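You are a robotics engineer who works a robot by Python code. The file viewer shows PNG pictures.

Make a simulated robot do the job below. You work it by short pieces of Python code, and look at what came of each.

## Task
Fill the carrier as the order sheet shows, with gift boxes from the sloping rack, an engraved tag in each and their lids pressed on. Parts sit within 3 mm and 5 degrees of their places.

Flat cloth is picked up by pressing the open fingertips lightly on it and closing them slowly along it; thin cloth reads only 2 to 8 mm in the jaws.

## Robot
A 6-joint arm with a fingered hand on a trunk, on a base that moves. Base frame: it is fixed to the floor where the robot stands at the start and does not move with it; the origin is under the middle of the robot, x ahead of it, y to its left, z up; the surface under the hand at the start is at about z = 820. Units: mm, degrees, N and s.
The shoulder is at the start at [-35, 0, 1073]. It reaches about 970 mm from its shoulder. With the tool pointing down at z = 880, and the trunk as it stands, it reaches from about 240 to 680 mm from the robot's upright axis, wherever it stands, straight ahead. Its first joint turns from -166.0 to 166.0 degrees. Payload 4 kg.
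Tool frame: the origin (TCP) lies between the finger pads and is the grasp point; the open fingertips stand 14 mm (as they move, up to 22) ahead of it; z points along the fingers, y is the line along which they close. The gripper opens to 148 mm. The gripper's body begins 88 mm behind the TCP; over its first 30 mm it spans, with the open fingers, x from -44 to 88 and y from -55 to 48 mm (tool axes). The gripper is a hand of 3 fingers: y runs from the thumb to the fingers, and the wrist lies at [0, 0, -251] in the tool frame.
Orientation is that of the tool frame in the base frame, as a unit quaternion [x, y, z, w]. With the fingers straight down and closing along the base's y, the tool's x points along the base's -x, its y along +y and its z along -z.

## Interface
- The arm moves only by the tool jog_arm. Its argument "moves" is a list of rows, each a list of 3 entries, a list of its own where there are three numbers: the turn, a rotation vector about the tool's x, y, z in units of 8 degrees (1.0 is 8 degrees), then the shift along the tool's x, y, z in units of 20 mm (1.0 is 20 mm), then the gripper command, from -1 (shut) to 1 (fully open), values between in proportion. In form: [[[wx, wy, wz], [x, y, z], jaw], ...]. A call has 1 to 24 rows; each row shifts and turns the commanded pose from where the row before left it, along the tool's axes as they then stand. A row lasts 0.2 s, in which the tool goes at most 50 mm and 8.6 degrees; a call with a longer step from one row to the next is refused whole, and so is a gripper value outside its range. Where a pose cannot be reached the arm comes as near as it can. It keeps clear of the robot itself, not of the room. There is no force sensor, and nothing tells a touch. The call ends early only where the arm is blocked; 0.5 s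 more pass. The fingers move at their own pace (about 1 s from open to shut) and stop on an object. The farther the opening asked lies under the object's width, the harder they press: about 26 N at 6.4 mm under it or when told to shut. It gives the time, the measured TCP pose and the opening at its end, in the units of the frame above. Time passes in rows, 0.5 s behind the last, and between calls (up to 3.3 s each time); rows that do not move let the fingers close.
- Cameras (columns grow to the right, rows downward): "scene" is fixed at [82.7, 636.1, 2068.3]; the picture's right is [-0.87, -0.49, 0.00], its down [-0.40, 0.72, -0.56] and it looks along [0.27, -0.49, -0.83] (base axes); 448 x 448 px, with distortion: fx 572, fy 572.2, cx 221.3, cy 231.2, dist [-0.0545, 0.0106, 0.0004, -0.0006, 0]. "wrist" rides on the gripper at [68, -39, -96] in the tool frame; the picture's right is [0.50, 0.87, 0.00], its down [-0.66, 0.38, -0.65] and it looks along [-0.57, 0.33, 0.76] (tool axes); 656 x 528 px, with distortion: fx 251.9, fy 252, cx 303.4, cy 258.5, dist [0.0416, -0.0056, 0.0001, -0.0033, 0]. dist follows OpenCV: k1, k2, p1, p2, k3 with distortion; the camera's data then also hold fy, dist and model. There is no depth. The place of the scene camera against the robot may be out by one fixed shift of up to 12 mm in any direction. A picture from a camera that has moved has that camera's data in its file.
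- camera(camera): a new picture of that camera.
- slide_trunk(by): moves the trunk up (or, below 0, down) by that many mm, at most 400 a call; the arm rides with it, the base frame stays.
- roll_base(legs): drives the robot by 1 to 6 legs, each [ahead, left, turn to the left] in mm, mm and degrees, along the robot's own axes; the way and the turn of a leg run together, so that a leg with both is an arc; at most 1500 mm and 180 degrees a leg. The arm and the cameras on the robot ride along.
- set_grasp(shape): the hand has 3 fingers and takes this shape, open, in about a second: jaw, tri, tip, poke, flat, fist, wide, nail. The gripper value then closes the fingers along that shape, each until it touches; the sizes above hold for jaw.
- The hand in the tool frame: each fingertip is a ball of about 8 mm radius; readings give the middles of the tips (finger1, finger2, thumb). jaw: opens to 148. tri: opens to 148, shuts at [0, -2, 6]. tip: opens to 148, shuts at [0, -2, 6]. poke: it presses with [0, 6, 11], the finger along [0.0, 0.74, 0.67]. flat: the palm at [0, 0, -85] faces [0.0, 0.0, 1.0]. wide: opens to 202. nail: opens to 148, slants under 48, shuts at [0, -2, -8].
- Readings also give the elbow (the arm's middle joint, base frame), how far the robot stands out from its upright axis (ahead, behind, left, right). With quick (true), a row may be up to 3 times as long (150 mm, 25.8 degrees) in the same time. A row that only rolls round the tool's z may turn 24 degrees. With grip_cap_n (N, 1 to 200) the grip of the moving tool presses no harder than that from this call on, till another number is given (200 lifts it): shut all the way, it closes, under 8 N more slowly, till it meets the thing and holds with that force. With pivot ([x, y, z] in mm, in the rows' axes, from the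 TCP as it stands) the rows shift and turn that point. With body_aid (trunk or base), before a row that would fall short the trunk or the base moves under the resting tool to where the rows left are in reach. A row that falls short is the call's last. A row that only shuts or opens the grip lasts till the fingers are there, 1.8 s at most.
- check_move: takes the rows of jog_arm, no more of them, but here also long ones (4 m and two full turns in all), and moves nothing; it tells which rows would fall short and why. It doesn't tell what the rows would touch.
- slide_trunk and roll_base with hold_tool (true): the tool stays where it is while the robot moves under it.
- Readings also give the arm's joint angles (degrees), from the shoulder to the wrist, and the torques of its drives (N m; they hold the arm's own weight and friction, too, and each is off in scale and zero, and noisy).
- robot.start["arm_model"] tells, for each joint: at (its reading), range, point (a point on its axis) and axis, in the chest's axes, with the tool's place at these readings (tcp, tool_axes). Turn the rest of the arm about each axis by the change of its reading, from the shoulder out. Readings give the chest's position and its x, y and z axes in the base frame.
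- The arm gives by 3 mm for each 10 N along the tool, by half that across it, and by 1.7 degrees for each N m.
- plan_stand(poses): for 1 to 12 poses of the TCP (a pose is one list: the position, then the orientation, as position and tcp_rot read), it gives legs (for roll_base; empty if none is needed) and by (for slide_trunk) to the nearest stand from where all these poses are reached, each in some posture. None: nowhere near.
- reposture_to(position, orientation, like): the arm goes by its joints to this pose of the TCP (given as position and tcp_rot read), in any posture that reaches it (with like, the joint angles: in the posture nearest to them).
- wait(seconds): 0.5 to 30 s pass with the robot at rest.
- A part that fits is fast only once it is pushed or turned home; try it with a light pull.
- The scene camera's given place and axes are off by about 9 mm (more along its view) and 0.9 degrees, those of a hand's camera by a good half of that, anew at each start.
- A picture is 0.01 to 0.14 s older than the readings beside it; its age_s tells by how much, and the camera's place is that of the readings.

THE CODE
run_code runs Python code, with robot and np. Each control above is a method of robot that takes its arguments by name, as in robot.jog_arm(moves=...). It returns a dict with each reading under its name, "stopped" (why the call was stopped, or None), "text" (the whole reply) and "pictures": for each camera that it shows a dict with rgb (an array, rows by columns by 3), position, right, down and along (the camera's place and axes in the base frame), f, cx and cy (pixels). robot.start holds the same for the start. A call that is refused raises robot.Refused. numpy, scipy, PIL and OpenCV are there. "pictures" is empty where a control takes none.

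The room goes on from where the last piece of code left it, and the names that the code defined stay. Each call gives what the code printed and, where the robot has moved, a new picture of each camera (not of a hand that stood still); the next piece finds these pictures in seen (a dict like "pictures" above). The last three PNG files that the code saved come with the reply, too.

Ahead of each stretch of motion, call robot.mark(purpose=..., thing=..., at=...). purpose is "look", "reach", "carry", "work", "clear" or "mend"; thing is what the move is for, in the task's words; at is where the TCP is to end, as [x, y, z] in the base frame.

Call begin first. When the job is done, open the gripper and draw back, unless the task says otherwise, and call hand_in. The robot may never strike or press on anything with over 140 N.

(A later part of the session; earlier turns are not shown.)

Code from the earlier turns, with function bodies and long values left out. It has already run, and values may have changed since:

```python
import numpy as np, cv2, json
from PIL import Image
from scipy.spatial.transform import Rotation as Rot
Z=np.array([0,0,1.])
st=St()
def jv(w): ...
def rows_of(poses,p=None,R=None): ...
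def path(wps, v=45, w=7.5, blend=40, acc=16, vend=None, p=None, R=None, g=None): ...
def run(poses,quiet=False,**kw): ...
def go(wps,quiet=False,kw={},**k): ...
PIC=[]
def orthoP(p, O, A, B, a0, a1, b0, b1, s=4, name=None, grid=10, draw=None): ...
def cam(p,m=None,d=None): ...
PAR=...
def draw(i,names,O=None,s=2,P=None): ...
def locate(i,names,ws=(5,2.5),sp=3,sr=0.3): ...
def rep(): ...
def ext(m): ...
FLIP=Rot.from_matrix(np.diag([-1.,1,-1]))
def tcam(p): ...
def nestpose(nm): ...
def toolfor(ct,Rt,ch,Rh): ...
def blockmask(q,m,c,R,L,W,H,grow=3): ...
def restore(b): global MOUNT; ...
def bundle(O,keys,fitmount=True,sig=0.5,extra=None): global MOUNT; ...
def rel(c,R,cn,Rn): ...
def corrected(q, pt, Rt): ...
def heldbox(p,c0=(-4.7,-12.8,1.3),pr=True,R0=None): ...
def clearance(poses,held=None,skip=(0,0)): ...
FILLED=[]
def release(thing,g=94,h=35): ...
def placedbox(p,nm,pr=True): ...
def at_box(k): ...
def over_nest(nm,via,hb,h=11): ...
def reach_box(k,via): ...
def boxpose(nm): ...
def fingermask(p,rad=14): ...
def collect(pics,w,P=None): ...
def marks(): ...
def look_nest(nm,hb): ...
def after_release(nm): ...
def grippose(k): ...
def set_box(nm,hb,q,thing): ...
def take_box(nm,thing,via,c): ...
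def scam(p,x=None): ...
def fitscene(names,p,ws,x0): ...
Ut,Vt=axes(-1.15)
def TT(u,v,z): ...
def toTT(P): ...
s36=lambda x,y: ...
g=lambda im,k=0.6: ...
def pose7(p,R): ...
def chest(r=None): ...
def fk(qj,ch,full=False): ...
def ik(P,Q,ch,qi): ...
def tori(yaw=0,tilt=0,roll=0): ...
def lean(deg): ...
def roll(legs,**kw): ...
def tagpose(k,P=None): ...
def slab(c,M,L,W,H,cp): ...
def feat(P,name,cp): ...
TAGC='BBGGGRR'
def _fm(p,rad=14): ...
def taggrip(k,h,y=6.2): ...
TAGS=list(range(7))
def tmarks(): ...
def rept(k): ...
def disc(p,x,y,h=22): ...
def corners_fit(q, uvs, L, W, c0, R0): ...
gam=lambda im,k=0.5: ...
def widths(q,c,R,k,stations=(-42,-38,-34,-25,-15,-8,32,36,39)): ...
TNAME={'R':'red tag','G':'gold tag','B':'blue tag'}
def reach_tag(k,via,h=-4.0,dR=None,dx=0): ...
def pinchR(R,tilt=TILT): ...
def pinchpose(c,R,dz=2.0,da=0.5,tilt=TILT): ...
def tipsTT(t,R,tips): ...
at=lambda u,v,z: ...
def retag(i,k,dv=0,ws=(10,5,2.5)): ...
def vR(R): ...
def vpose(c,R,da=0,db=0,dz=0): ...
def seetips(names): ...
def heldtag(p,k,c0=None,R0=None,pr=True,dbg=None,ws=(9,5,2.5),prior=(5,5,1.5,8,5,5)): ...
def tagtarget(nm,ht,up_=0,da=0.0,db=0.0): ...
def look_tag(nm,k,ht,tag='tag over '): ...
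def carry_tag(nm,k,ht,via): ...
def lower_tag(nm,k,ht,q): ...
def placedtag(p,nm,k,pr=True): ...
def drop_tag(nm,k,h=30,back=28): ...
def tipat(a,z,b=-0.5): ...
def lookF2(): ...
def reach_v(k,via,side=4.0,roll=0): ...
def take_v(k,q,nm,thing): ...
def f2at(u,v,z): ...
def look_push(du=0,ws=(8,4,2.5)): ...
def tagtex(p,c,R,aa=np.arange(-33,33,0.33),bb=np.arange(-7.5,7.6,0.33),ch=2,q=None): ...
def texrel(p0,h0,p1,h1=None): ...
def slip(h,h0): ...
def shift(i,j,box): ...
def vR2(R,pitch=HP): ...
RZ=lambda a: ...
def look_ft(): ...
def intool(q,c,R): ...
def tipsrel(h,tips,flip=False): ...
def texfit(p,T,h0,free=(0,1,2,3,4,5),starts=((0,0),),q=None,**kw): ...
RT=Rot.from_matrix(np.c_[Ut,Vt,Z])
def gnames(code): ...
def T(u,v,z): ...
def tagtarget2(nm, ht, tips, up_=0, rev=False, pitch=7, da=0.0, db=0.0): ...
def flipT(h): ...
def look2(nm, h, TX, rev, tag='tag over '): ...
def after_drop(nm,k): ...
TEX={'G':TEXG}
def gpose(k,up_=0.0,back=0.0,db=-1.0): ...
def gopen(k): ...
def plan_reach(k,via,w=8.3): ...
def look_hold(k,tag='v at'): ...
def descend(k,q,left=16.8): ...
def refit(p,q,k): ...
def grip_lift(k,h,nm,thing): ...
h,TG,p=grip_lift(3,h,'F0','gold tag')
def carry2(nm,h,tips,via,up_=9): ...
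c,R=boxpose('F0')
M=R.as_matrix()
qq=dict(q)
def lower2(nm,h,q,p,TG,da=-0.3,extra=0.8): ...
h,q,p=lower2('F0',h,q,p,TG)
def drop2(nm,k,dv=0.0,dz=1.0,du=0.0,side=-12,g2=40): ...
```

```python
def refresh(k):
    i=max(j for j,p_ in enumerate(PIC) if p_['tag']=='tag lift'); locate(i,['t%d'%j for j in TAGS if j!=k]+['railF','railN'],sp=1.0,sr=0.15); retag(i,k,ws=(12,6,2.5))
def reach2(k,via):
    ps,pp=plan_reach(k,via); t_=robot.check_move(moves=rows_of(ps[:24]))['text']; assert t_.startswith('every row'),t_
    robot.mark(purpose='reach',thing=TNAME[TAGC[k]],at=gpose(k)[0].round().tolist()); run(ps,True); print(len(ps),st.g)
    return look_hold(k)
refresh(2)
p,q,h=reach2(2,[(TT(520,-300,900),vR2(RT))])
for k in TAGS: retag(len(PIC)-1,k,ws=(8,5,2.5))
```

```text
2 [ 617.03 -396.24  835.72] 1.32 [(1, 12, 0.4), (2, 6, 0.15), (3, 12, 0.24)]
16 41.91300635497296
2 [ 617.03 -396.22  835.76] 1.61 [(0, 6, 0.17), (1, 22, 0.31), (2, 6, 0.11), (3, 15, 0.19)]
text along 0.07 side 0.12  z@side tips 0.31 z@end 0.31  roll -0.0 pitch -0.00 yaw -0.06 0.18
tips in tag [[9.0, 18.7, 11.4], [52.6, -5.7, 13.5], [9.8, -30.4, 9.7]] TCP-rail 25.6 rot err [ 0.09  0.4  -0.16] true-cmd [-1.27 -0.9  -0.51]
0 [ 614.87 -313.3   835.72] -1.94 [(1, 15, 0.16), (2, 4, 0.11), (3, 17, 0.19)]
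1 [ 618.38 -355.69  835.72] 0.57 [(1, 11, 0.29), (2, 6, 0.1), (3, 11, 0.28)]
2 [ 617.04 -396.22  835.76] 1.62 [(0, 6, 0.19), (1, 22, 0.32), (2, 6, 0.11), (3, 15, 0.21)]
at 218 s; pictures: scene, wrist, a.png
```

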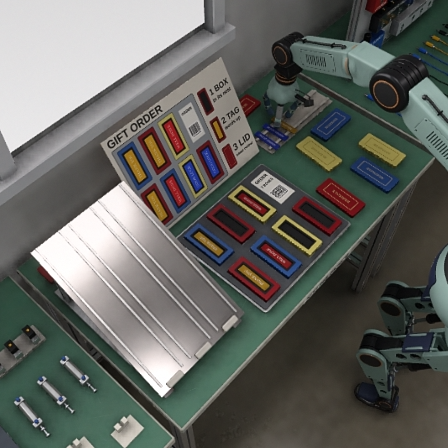

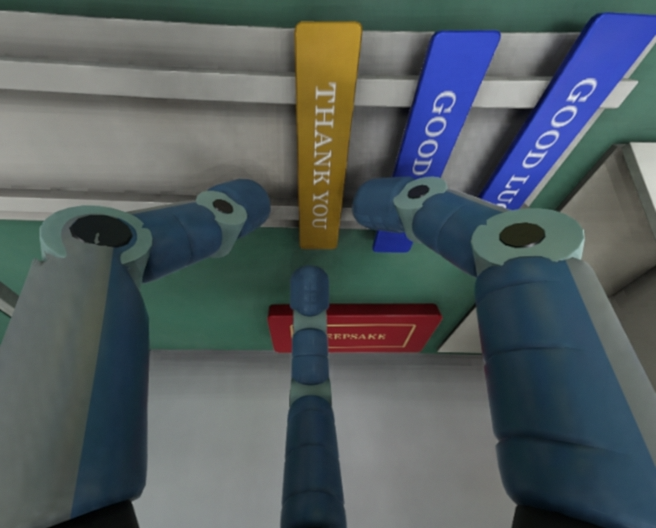

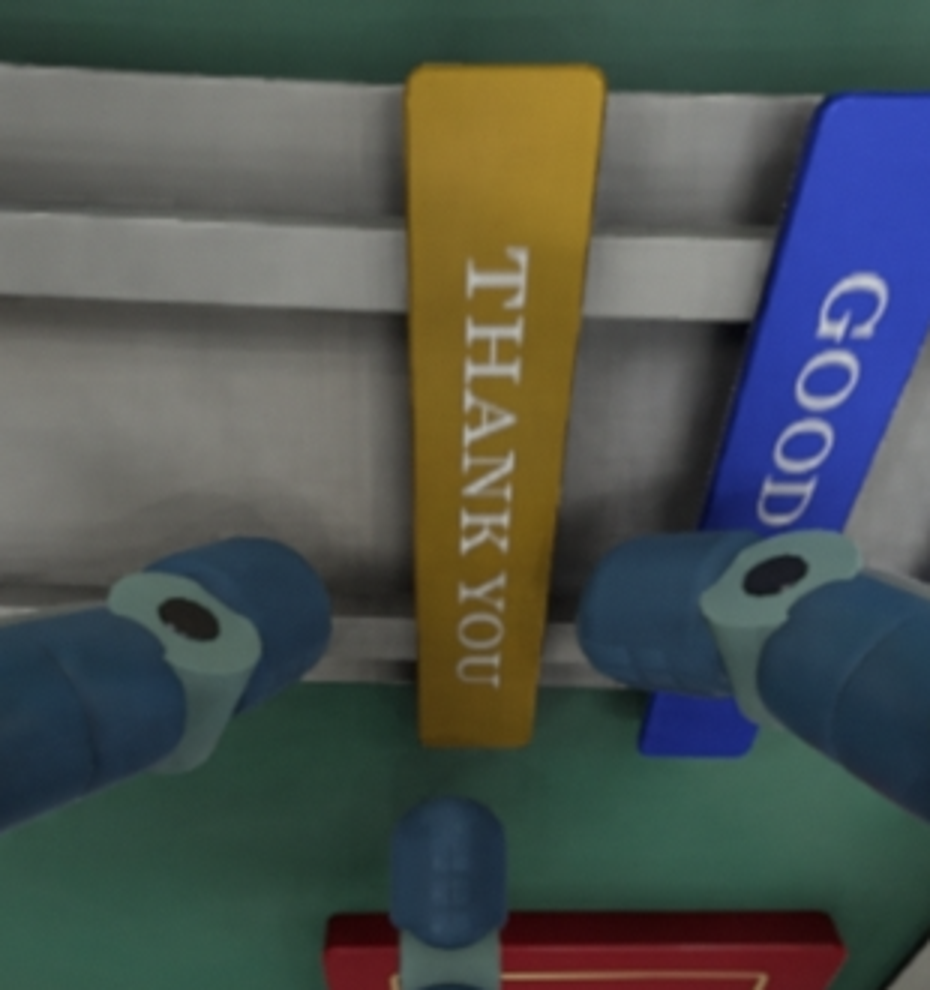

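```python
p,q,h=descend(2,q,17.6)
```

```text
[ 605.2 -396.7  835.7] [(0, 6, 0.11), (1, 13, 0.23), (3, 13, 0.26)]
text along -0.33 side 0.07  z@side tips 0.50 z@end 0.50  roll 0.0 pitch 0.00 yaw -0.01 0.14
tips in tag [[21.2, 16.3, 0.9], [49.7, -0.3, 3.0], [20.8, -16.8, 0.4]] nominal [[22.5, 15.1, -1.4], [47.6, -0.3, 0.3], [21.5, -15.9, -1.4]] TCP-rail 20.1 true-cmd [-0.98 -0.25 -0.34]
at 219 s; pictures: scene, wrist, a.png
```

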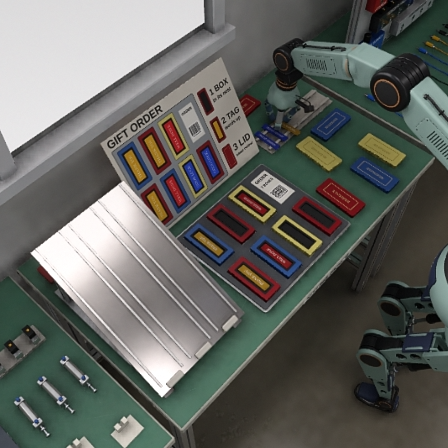

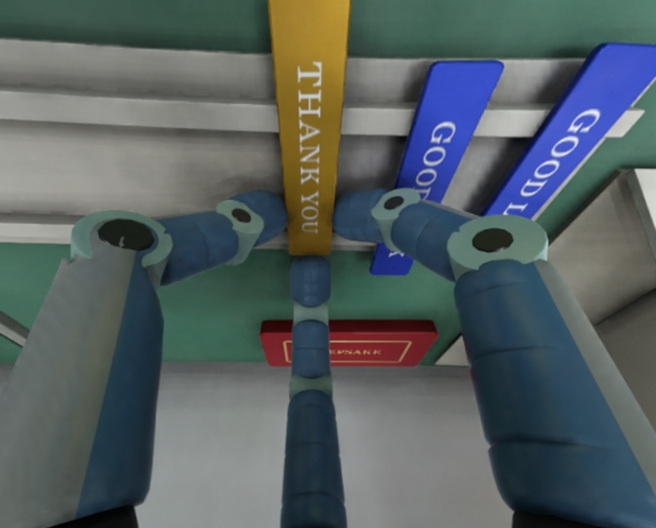

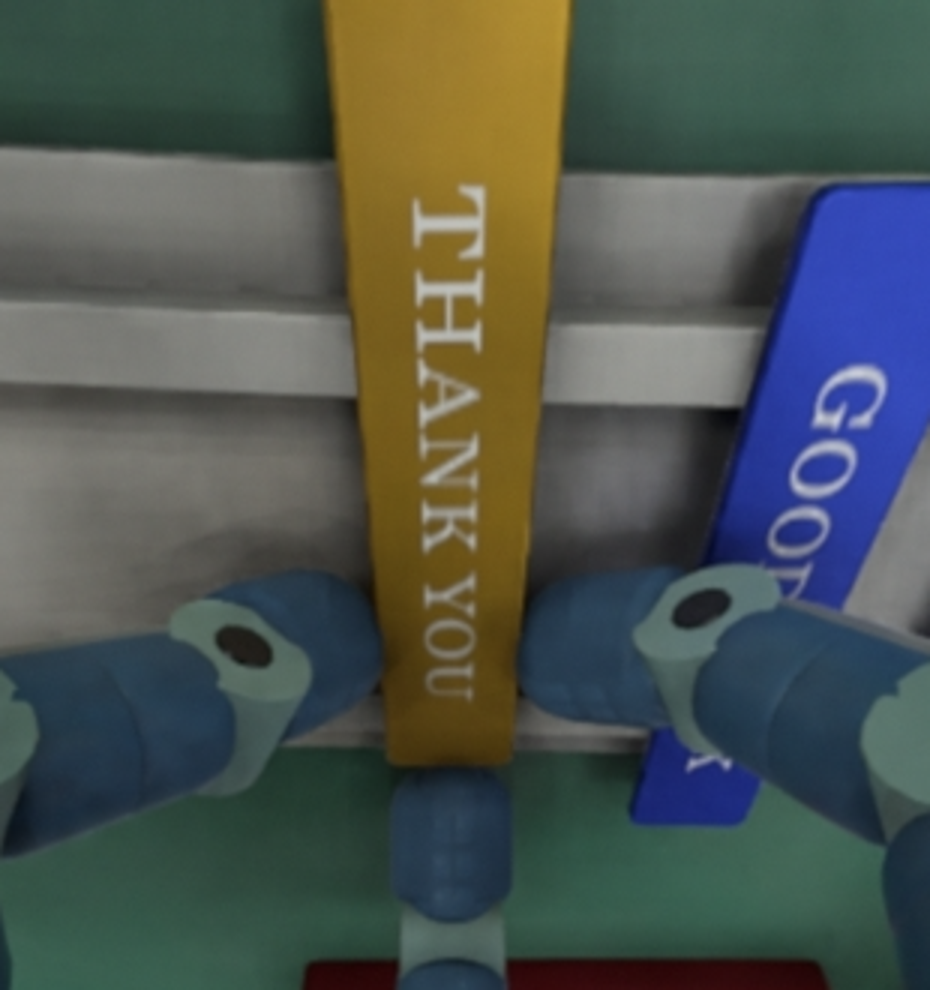

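```python
iv=[j for j,p_ in enumerate(PIC) if p_['tag']=='v low']; ig=[j for j,p_ in enumerate(PIC) if p_['tag']=='tag grip'][-1]
for j in iv+[ig]: print(j,PIC[j]['tips'].tolist())
ims=[np.array(Image.fromarray(PIC[j]['rgb']).crop((215,180,420,330)).resize((820,600),Image.BICUBIC)) for j in iv+[ig]]
A_=gam(np.vstack(ims),0.7).copy(); A_[::40,::4]=(255,0,255); A_[::4,::40]=(255,0,255); Image.fromarray(A_).save('a.png')
```

```text
111 [[17.0, 9.4, 4.4], [-16.2, 10.3, 4.7], [-0.1, -19.8, 6.3]]
118 [[16.6, 9.1, 3.6], [-16.5, 9.5, 3.5], [0.0, -19.5, 4.1]]
112 [[16.1, 10.2, 5.4], [-14.7, 8.2, 4.6], [-0.2, -18.1, 5.2]]
at 219 s; pictures: a.png
```

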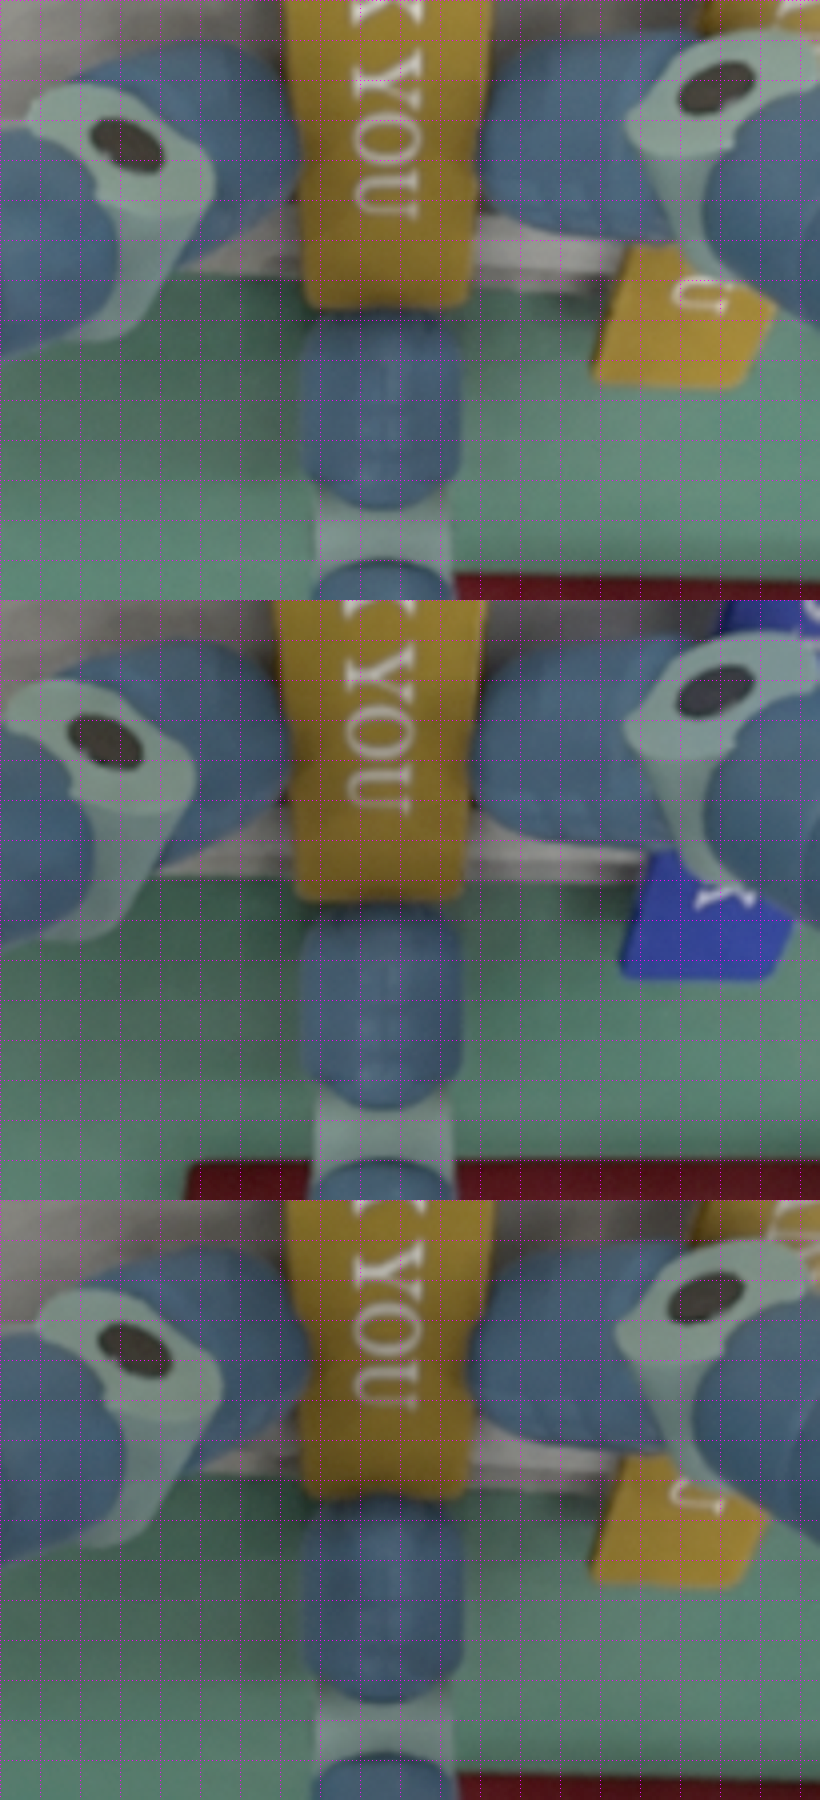

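```python
run([(st.p-Z*1.1,st.R,24)],True)
h,TG,p=grip_lift(2,(h[0]+h[1].apply([0,0,1]),h[1]),'F1','gold tag')
```

```text
shut 0.12 along -2.64 side 0.02  z@side tips -0.27 z@end -0.59  roll 0.2 pitch 0.85 yaw -0.77 [[25.6, 15.1, -1.0], [49.2, 0.5, 2.5], [23.9, -17.2, -0.5]] [[25.0, 15.5, -2.2], [50.2, 0.4, 0.0], [24.4, -15.6, -2.1]]
lift 0.09 along -0.35 side -0.77  z@side tips -0.03 z@end -0.17  roll 1.9 pitch 0.37 yaw 1.07 [[24.8, 15.3, -0.9], [49.5, 0.4, 2.7], [23.9, -16.9, 0.1]] [[25.6, 15.7, -2.6], [50.6, 0.2, 0.2], [24.4, -15.4, -1.5]]
at 221 s; pictures: scene, wrist, a.png
```

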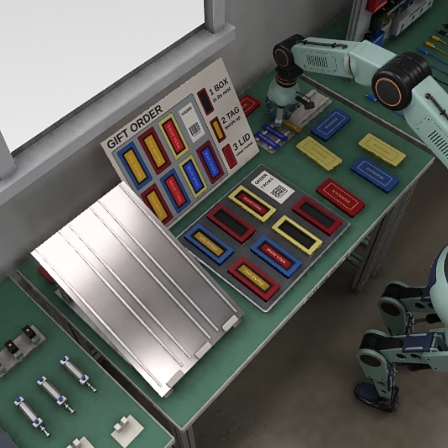

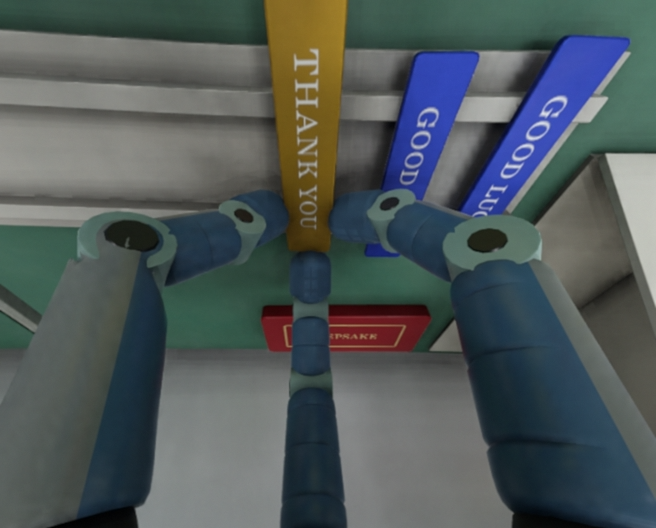

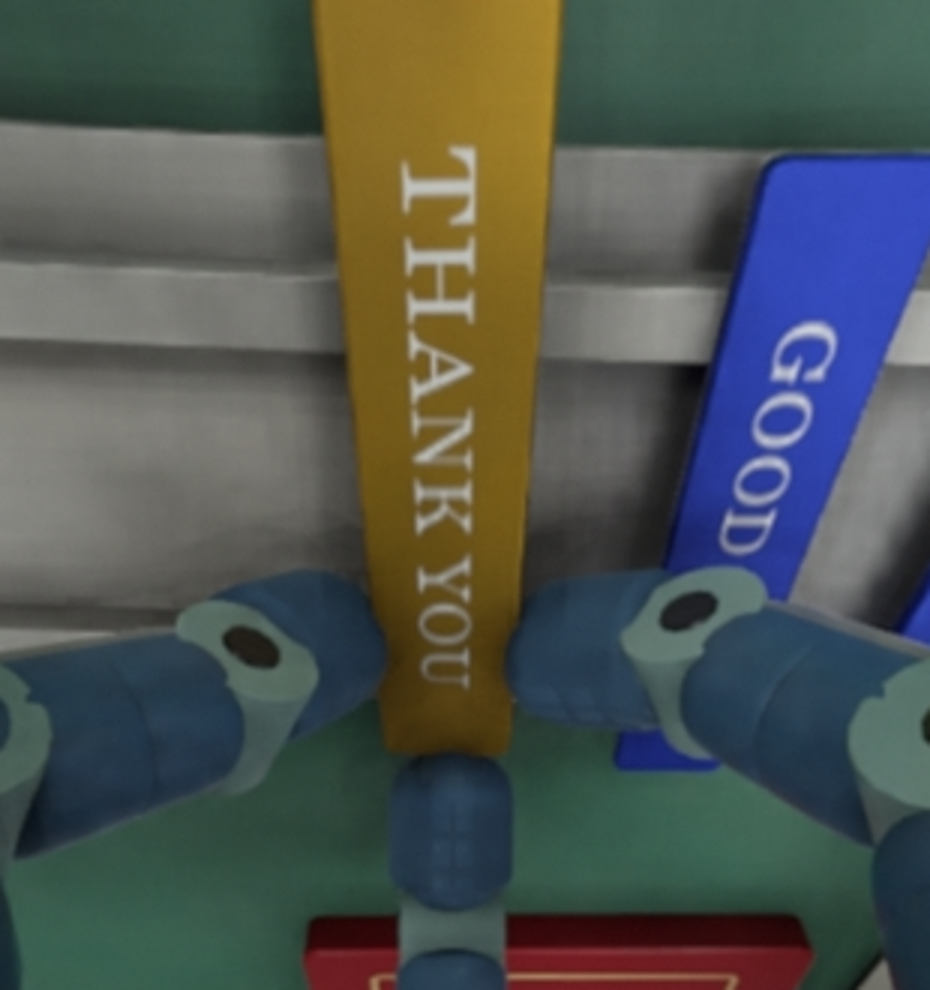

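```python
carry2('F1',h,p['tips'],[TT(612,-388,884),TT(525,-285,894)])
h,q,p=look2('F1',h,TG,False)
```

```text
14 [[14.9, 7.4, 5.6], [-14.2, 8.6, 4.9], [-0.5, -20.1, 4.4]] [-18.9, 41.6, 0.0, 74.2, -15.8, 47.2, -17.0]
fit 0.13 along 0.40 side 0.74  z@side tips -0.82 z@end -1.15  roll -4.5 pitch 0.86 yaw -1.12 [[24.3, 14.3, -0.3], [49.9, 0.7, 2.6], [23.8, -17.2, -0.4]]
tag vs box (array([-1.31, -0.65, 12.6 ]), array([-4.52, -5.78, -1.11])) ends(bottom) [[42.8, -1.6, 14.1], [-44.8, -0.2, 5.2]] true-cmd [-1.94 -0.79 -2.54] [-0.07  0.39  0.26]
at 224 s; pictures: scene, wrist, a.png
```

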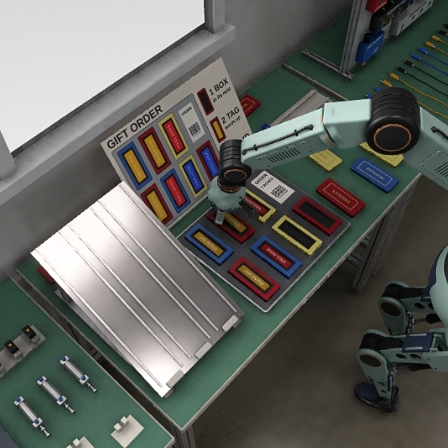

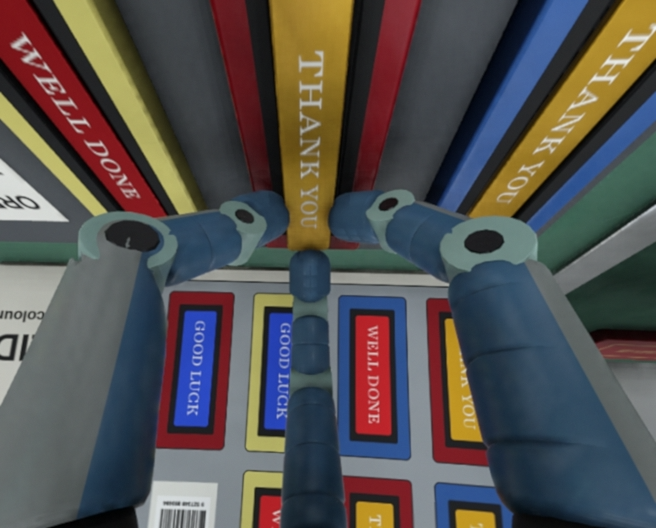

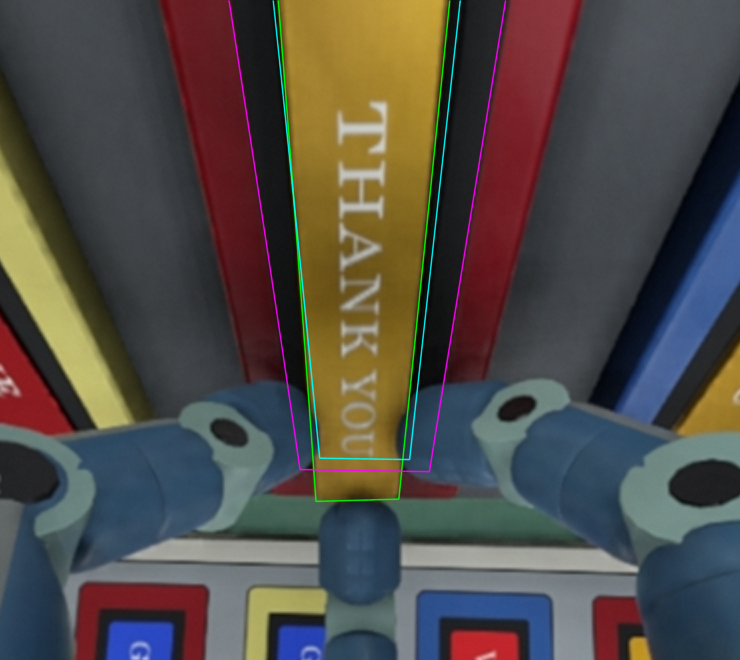

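```python
h,q,p=lower2('F1',h,q,p,TG,extra=1.2)
```

```text
[ 0.9  0.5 -7. ]
[-1.16, -21.08, 0.01, -6.29, 0.04, -0.19, 0.0] [[9.9, 5.0, 3.5], [-10.4, 6.3, 2.5], [0.2, -16.0, 3.8]]
fit 0.26 along 0.00 side -0.06  z@side tips -9.21 z@end -12.55  roll 0.1 pitch 8.75 yaw -0.91 [[25.6, 10.2, 11.8], [43.2, 1.3, 17.1], [24.1, -12.9, 10.1]]
tag vs box (array([ 0.59, -0.21, -1.02]), array([ 0.37,  1.01, -1.08])) ends(bottom) [[44.5, -1.0, -4.8], [-43.5, 0.6, -3.2]] true-cmd [-1.96 -1.1  -2.23] [0.06 0.08 0.09]
at 225 s; pictures: scene, wrist, a.png
```

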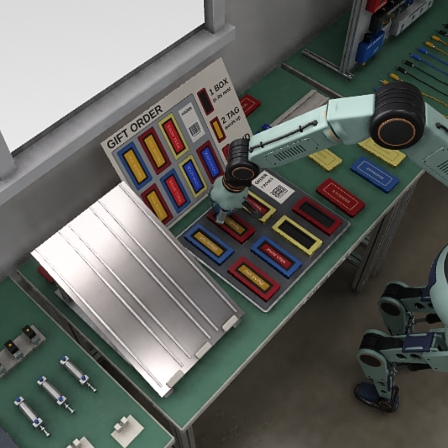

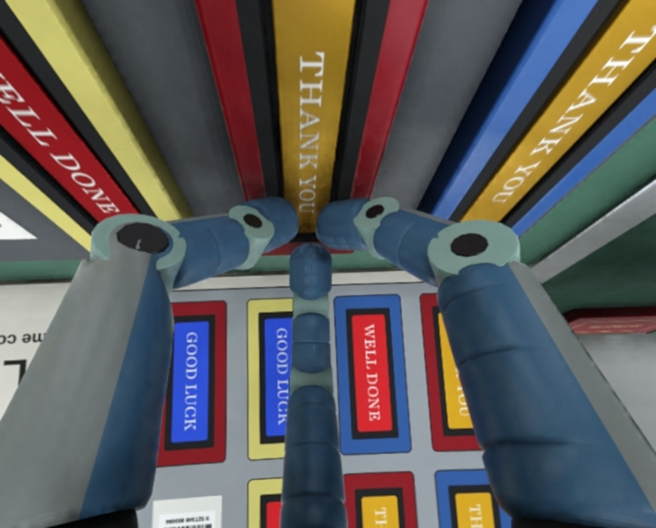

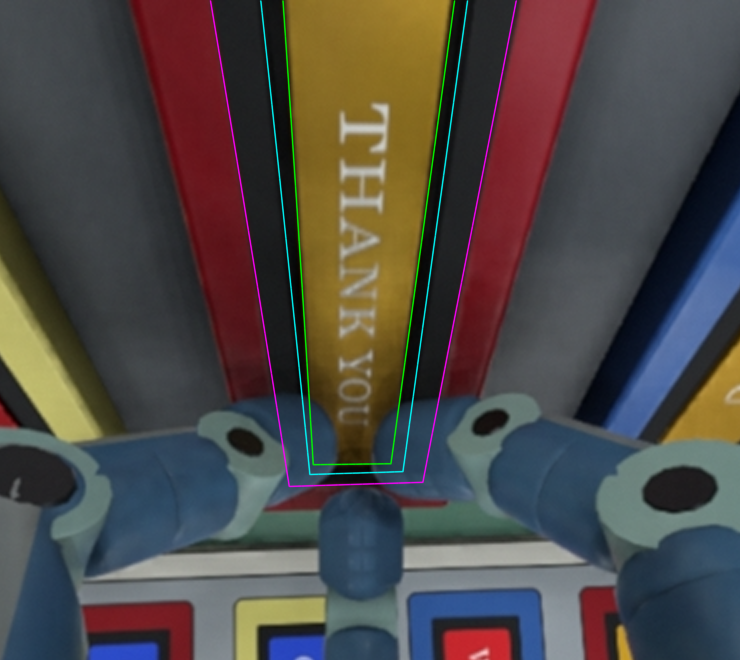

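```python
e=st.p+Z*32-Ut*26-Vt*12; Re=vR2(RT,4); robot.mark(purpose='clear',thing='gold tag',at=e.round().tolist())
run(path([(st.p+Z*12,st.R,22,12),(e,Re,42,20)],vend=12),True)
after_drop('F1',2)
```

```text
F1 box vs nest (array([ 0.18, -1.22,  0.  ]), array([ 0.19,  0.41, -0.41])) [(0, 8, 0.04), (1, 24, 0.05), (2, 8, 0.05), (3, 13, 0.05)]
cam [-66. -13. 129.]
F1 tag vs box [ 1.61 -0.19 -2.22] [-0.04  0.03 -0.77] [(0, 6, 0.06), (1, 21, 0.06), (2, 6, 0.14), (3, 15, 0.06)]
at 227 s; pictures: scene, wrist, a.png
```

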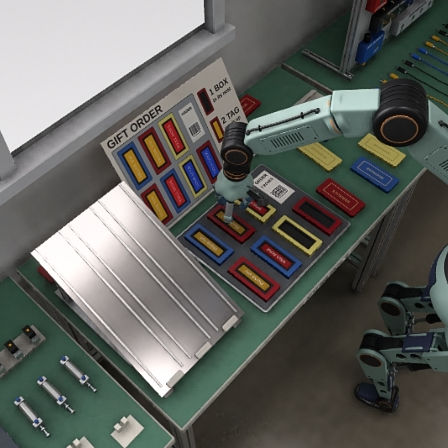

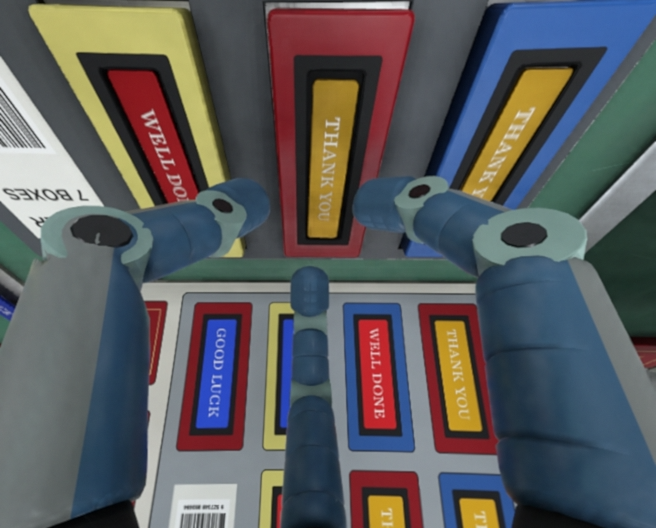

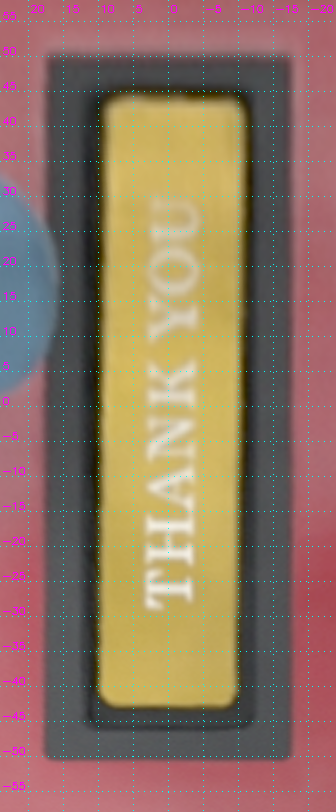

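```python
HP=6.5
def vR2(R,pitch=None): return R*Rot.from_euler('y',-(HP if pitch is None else pitch),degrees=True)*FLIP*Rot.from_euler('z',30,degrees=True)
def gpose(k,up_=0.0,back=0.0,db=-1.0):
    c,R=tagpose(k); return c+R.apply([PAR['railu']+19.5-PAR['tu%d'%k]+back,db,4.6+up_]),vR2(R)
refresh(1)
p,q,h=reach2(1,[(TT(520,-280,898),vR2(RT))])
retag(len(PIC)-1,0,ws=(8,5,2.5))
TEX['B']=tagtex(p,*h)
```

```text
1 [ 618.48 -353.56  835.71] 0.66 [(1, 11, 0.3), (2, 6, 0.26), (3, 14, 0.27)]
13 44.81460206210968
1 [ 618.46 -353.54  835.75] 0.92 [(0, 6, 0.13), (1, 21, 0.41), (2, 6, 0.1), (3, 17, 0.21)]
tips in tag [[7.2, 20.5, 9.4], [52.2, -6.0, 15.5], [7.3, -31.5, 9.5]] TCP-rail 25.3 rot err [ 0.03  0.26 -0.26] true-cmd [-0.98 -0.64 -0.17]
0 [ 614.9  -313.35  835.71] -2.1 [(1, 12, 0.45), (2, 6, 0.22), (3, 12, 0.29)]
at 230 s; pictures: scene, wrist, a.png
```

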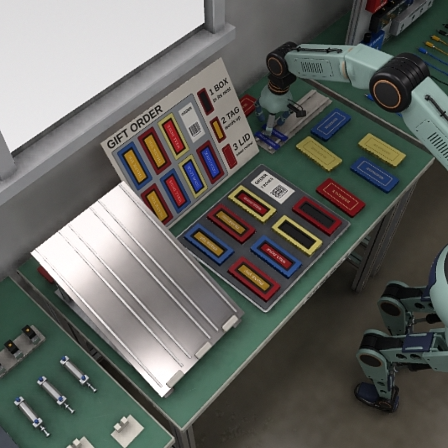

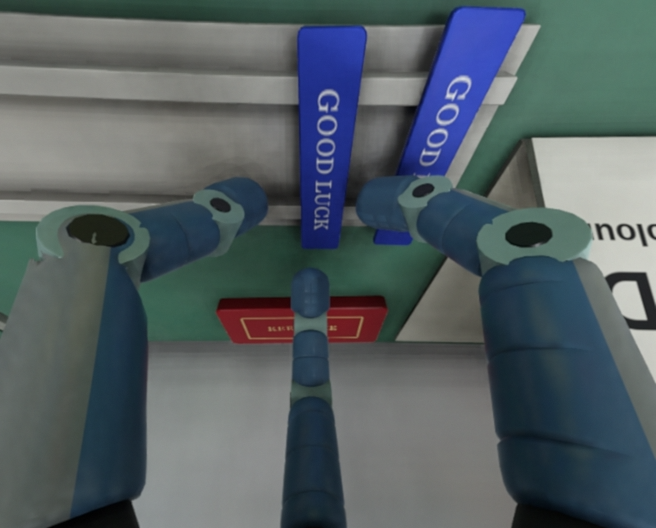

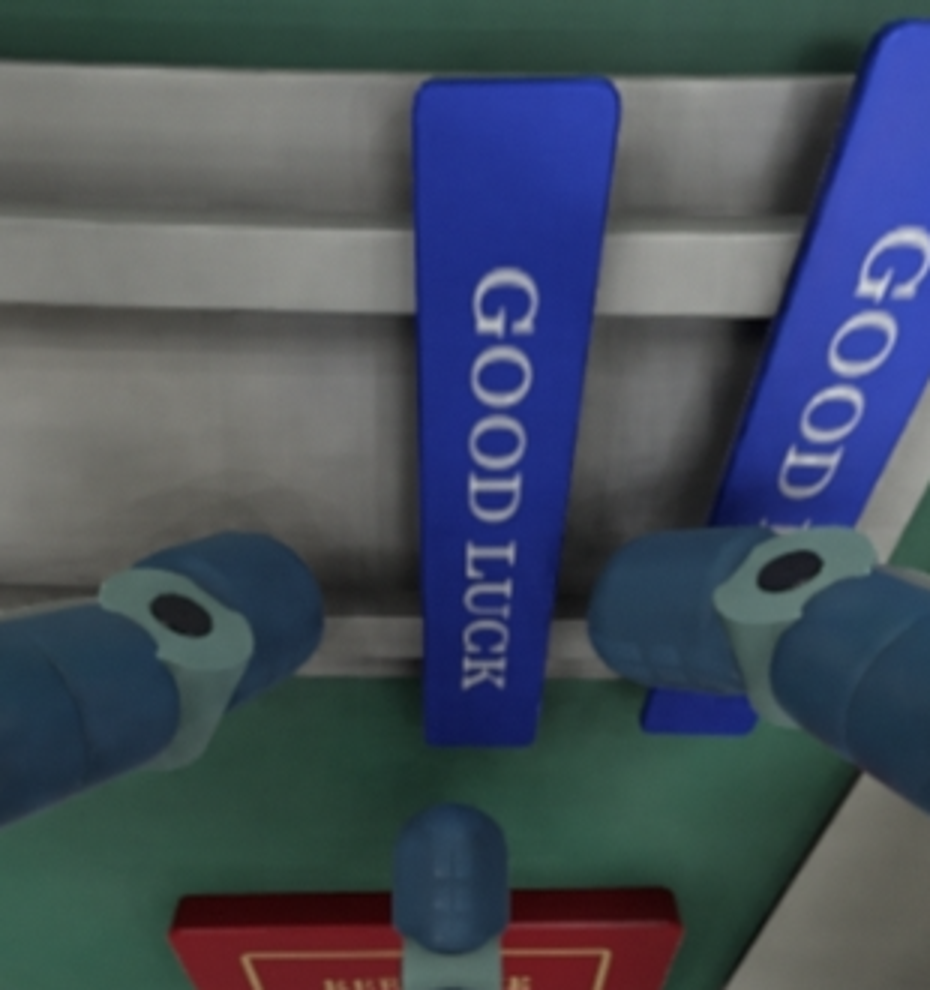

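```python
p,q,h=descend(1,q,17.0); print(p['tips'].tolist())
```

```text
[ 604.9 -355.6  835.7] [(0, 4, 0.11), (1, 14, 0.26), (3, 13, 0.24)]
text along -0.25 side -0.08  z@side tips 0.18 z@end 0.18  roll -0.0 pitch 0.00 yaw 0.06 0.21
tips in tag [[22.1, 16.1, -2.3], [49.7, -1.8, 0.6], [21.8, -17.6, -2.4]] nominal [[23.4, 14.1, -2.9], [48.0, -2.0, -0.1], [21.5, -16.9, -2.9]] TCP-rail 20.2 true-cmd [-0.63 -2.16 -0.62]
[[17.2, 9.7, 5.3], [-15.9, 9.5, 5.5], [-0.7, -18.9, 5.5]]
at 231 s; pictures: scene, wrist, a.png
```

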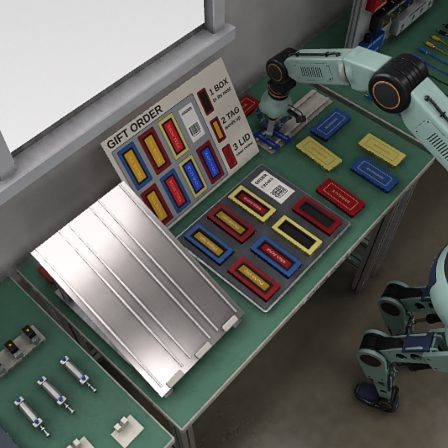

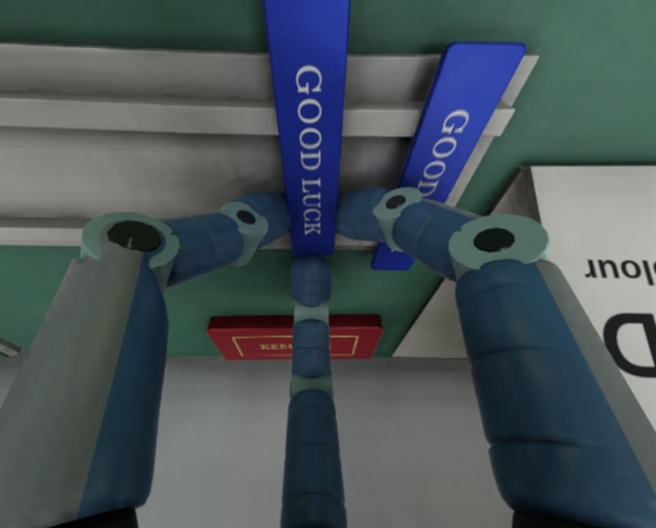

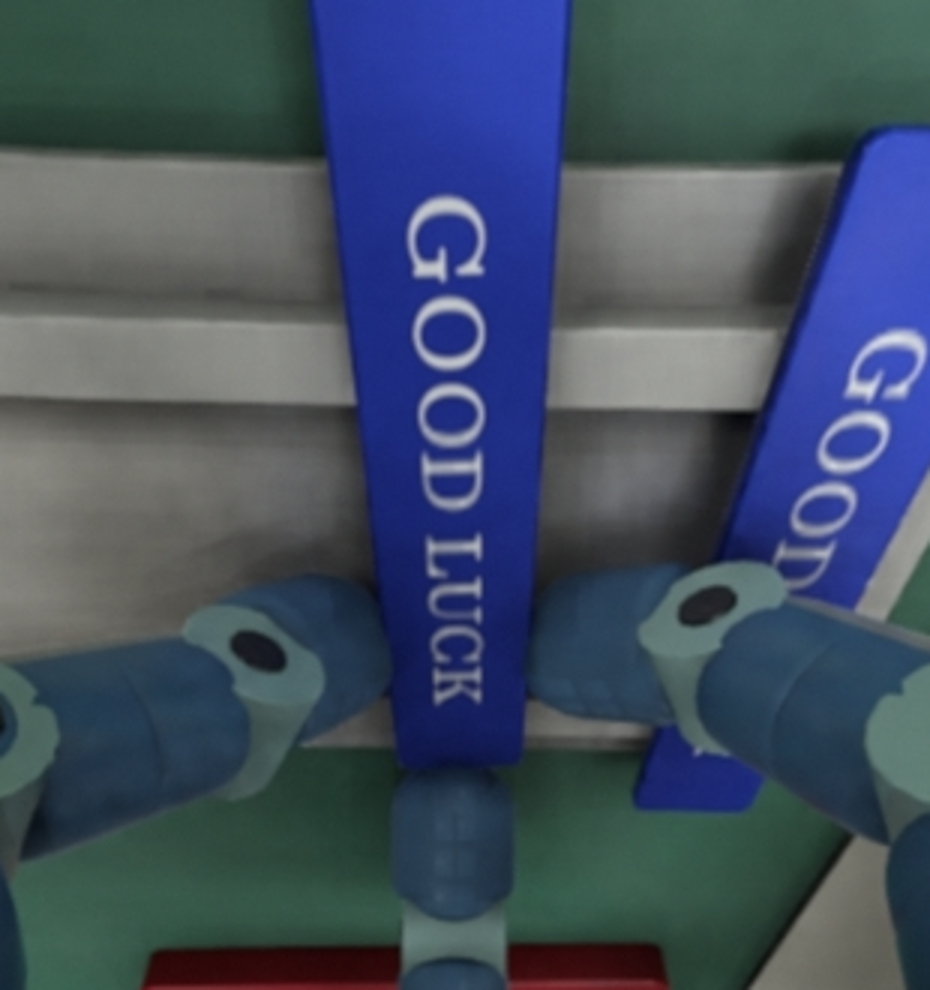

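```python
h,TG,p=grip_lift(1,h,'N2','blue tag')
```

```text
shut 0.22 along -1.47 side 1.07  z@side tips -0.02 z@end 0.04  roll 0.2 pitch -0.16 yaw -2.05 [[24.1, 15.8, -2.3], [50.0, -1.9, 2.7], [23.9, -15.9, -1.8]] [[24.4, 13.9, -2.9], [49.5, -1.3, -0.1], [23.6, -17.1, -2.8]]
lift 0.13 along -0.39 side -1.53  z@side tips -0.48 z@end 0.35  roll -0.3 pitch -2.18 yaw 2.89 [[23.3, 15.7, -2.0], [50.1, -1.1, 1.1], [23.5, -15.5, -1.5]] [[25.5, 14.2, -2.5], [49.9, -2.3, -0.7], [23.1, -16.8, -2.5]]
at 233 s; pictures: scene, wrist, a.png
```

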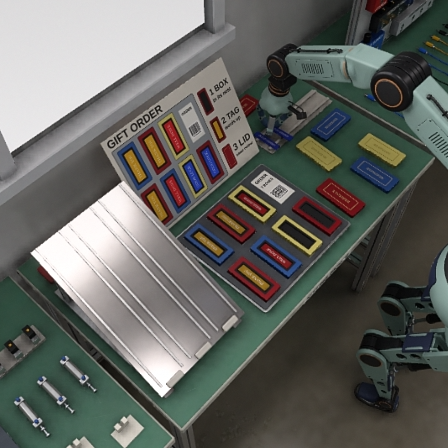

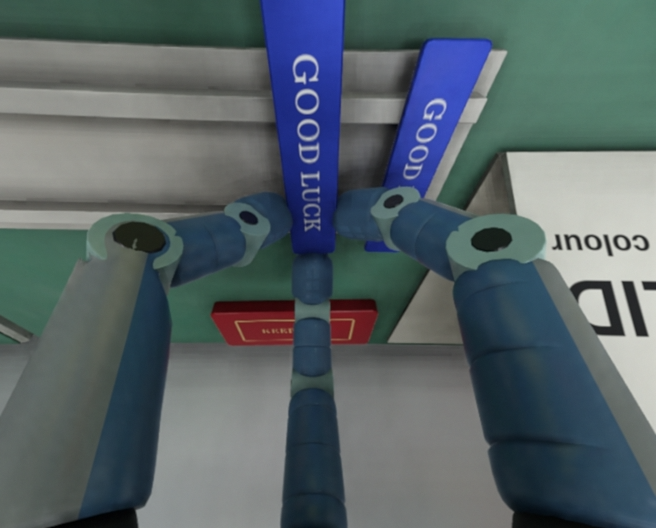

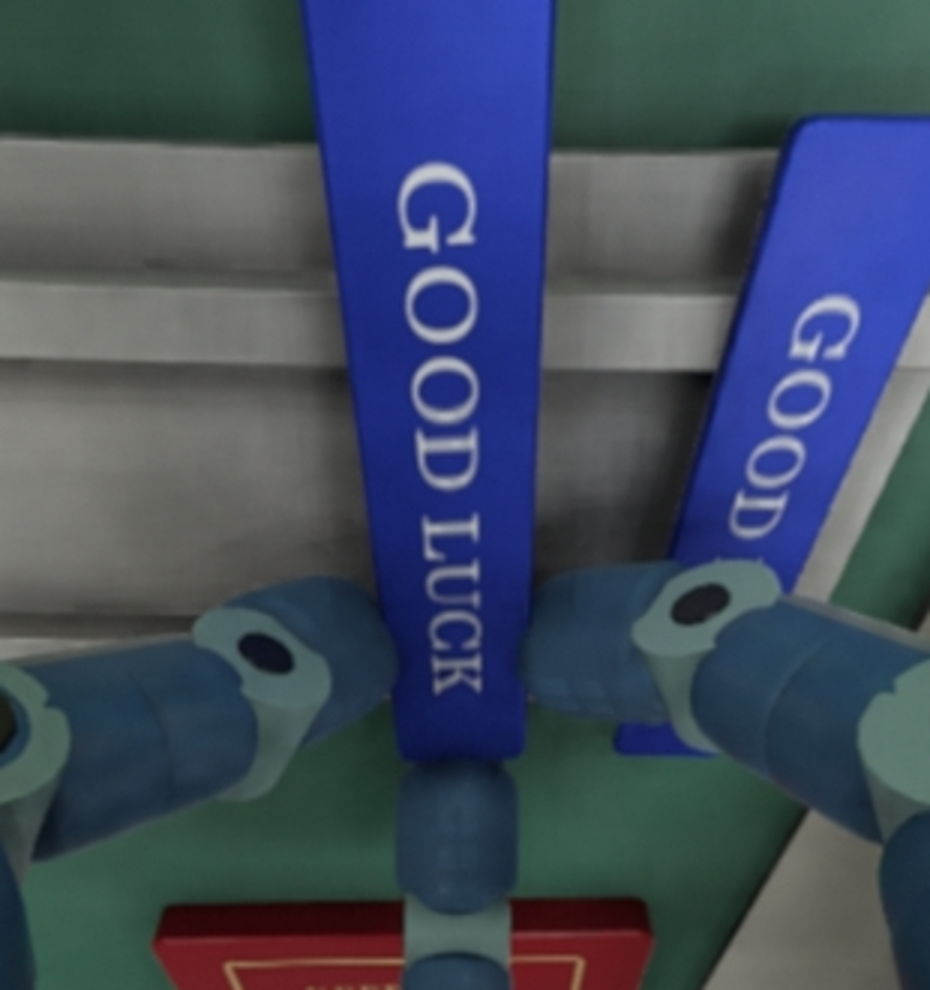

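```python
carry2('N2',h,p['tips'],[TT(608,-352,882),TT(530,-290,890)])
h,q,p=look2('N2',h,TG,False)
```

```text
13 [[17.6, 8.8, 5.3], [-15.1, 9.0, 5.7], [0.3, -17.2, 5.0]] [-18.9, 20.3, 0.0, 116.3, -21.1, 26.7, -6.4]
fit 0.16 along 0.47 side 0.72  z@side tips 0.13 z@end -0.77  roll -0.0 pitch 2.33 yaw -1.38 [[22.6, 15.5, -2.0], [50.3, -1.6, 0.7], [23.5, -15.7, -1.5]]
tag vs box (array([-0.52,  2.3 , 15.66]), array([-0.07, -4.57, -1.49])) ends(bottom) [[43.6, 1.2, 16.2], [-44.1, 3.4, 9.2]] true-cmd [-0.48  1.69 -2.05] [-0.11  0.13 -0.11]
at 236 s; pictures: scene, wrist, a.png
```

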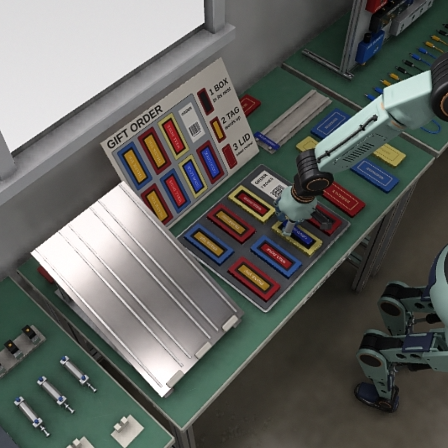

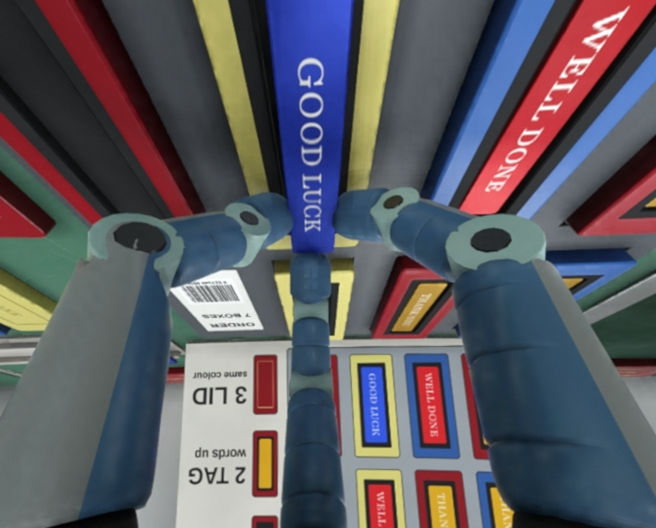

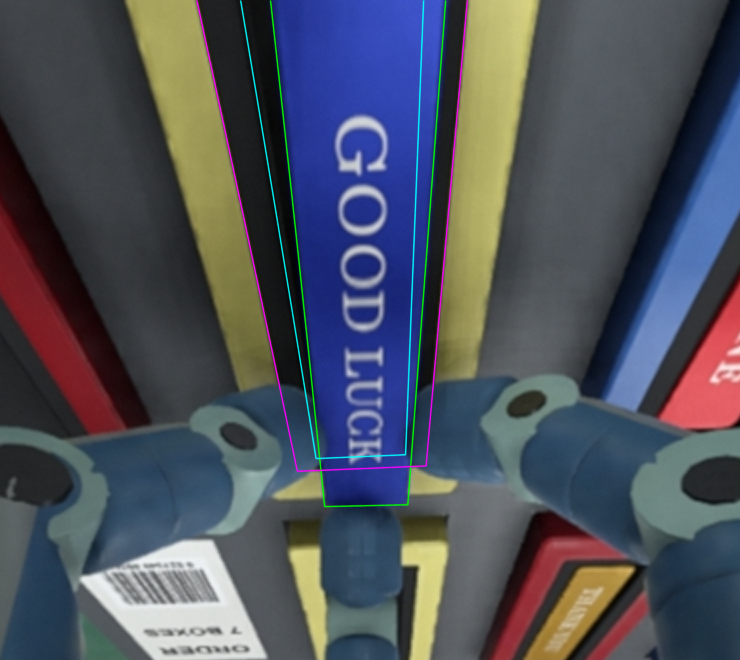

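```python
def lower2(nm,h,q,p,TG,da=-0.3,extra=0.8,keep=0.5,pitch=8.0):
    pp,RR=corrected(q,*tagtarget2(nm,h,p['tips'],0,False,pitch,da=da)); pp=pp-Z*extra+Vt*keep*((q['t']-st.p)@Vt+0.3); print((pp-st.p).round(1))
    go([(pp+Z*5,RR,0),(pp,RR,0,3)],True,v=6,blend=1.5,vend=2); print(st.last['joint torques'],st.last['fingertips'])
    return look2(nm,h,TG,False)
h,q,p=lower2('N2',h,q,p,TG)
```

```text
[-0.3 -0.5 -7.2]
[-1.16, -14.88, 0.12, -4.46, -0.05, -0.15, 0.03] [[17.6, 8.8, 5.3], [-15.1, 9.0, 5.7], [0.3, -17.2, 5.0]]
fit 0.16 along 0.00 side 0.01  z@side tips 0.02 z@end -0.01  roll 0.0 pitch 0.06 yaw -0.02 [[22.6, 15.5, -2.1], [50.3, -1.6, 0.7], [23.5, -15.7, -1.5]]
tag vs box (array([-0.2 ,  0.4 ,  6.87]), array([-0.08, -7.64,  0.2 ])) ends(bottom) [[43.8, 0.6, 9.7], [-43.4, 0.2, -2.0]] true-cmd [-0.42  1.27 -1.96] [-0.16  0.44  0.08]
at 236 s; pictures: scene, wrist, a.png
```

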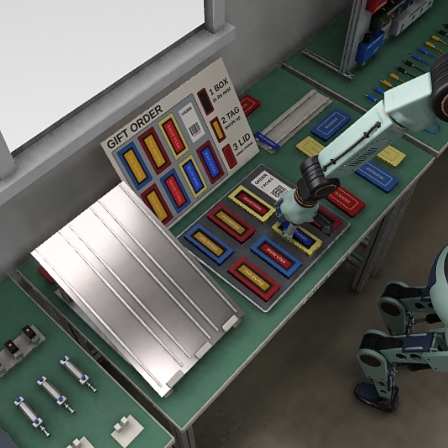

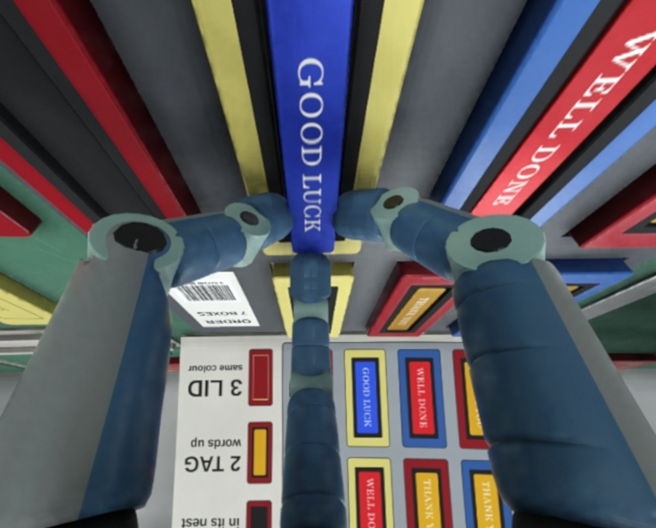

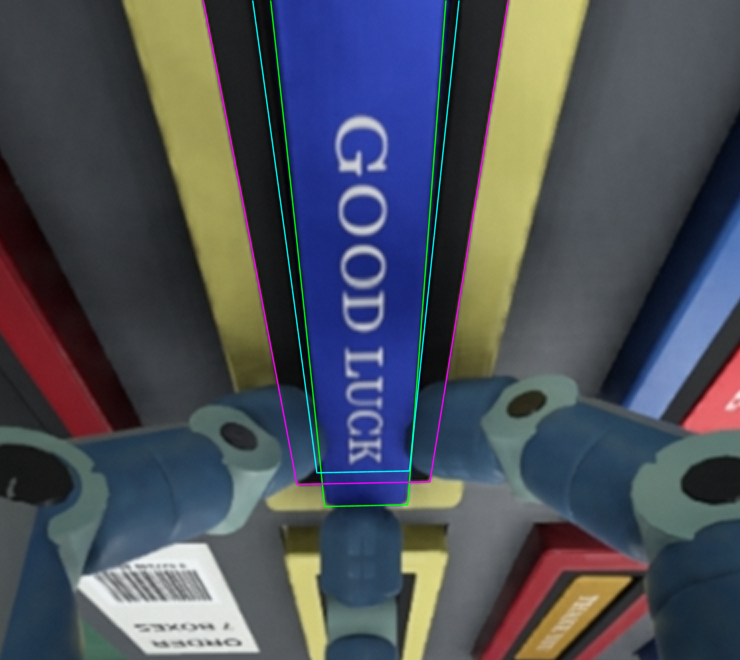

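```python
drop2('N2',1,-0.4,0.8,-0.3)
```

```text
N2 box vs nest (array([ 0.24, -0.78, -0.23]), array([-0.08,  0.16,  0.1 ])) [(0, 8, 0.03), (1, 24, 0.04), (2, 8, 0.07), (3, 12, 0.06)]
cam [-69. -15. 129.]
N2 tag vs box [-0.6  -0.38 -2.24] [ 0.07  0.15 -0.92] [(0, 6, 0.08), (1, 21, 0.07), (2, 6, 0.09), (3, 11, 0.11)]
at 239 s; pictures: scene, wrist, a.png
```

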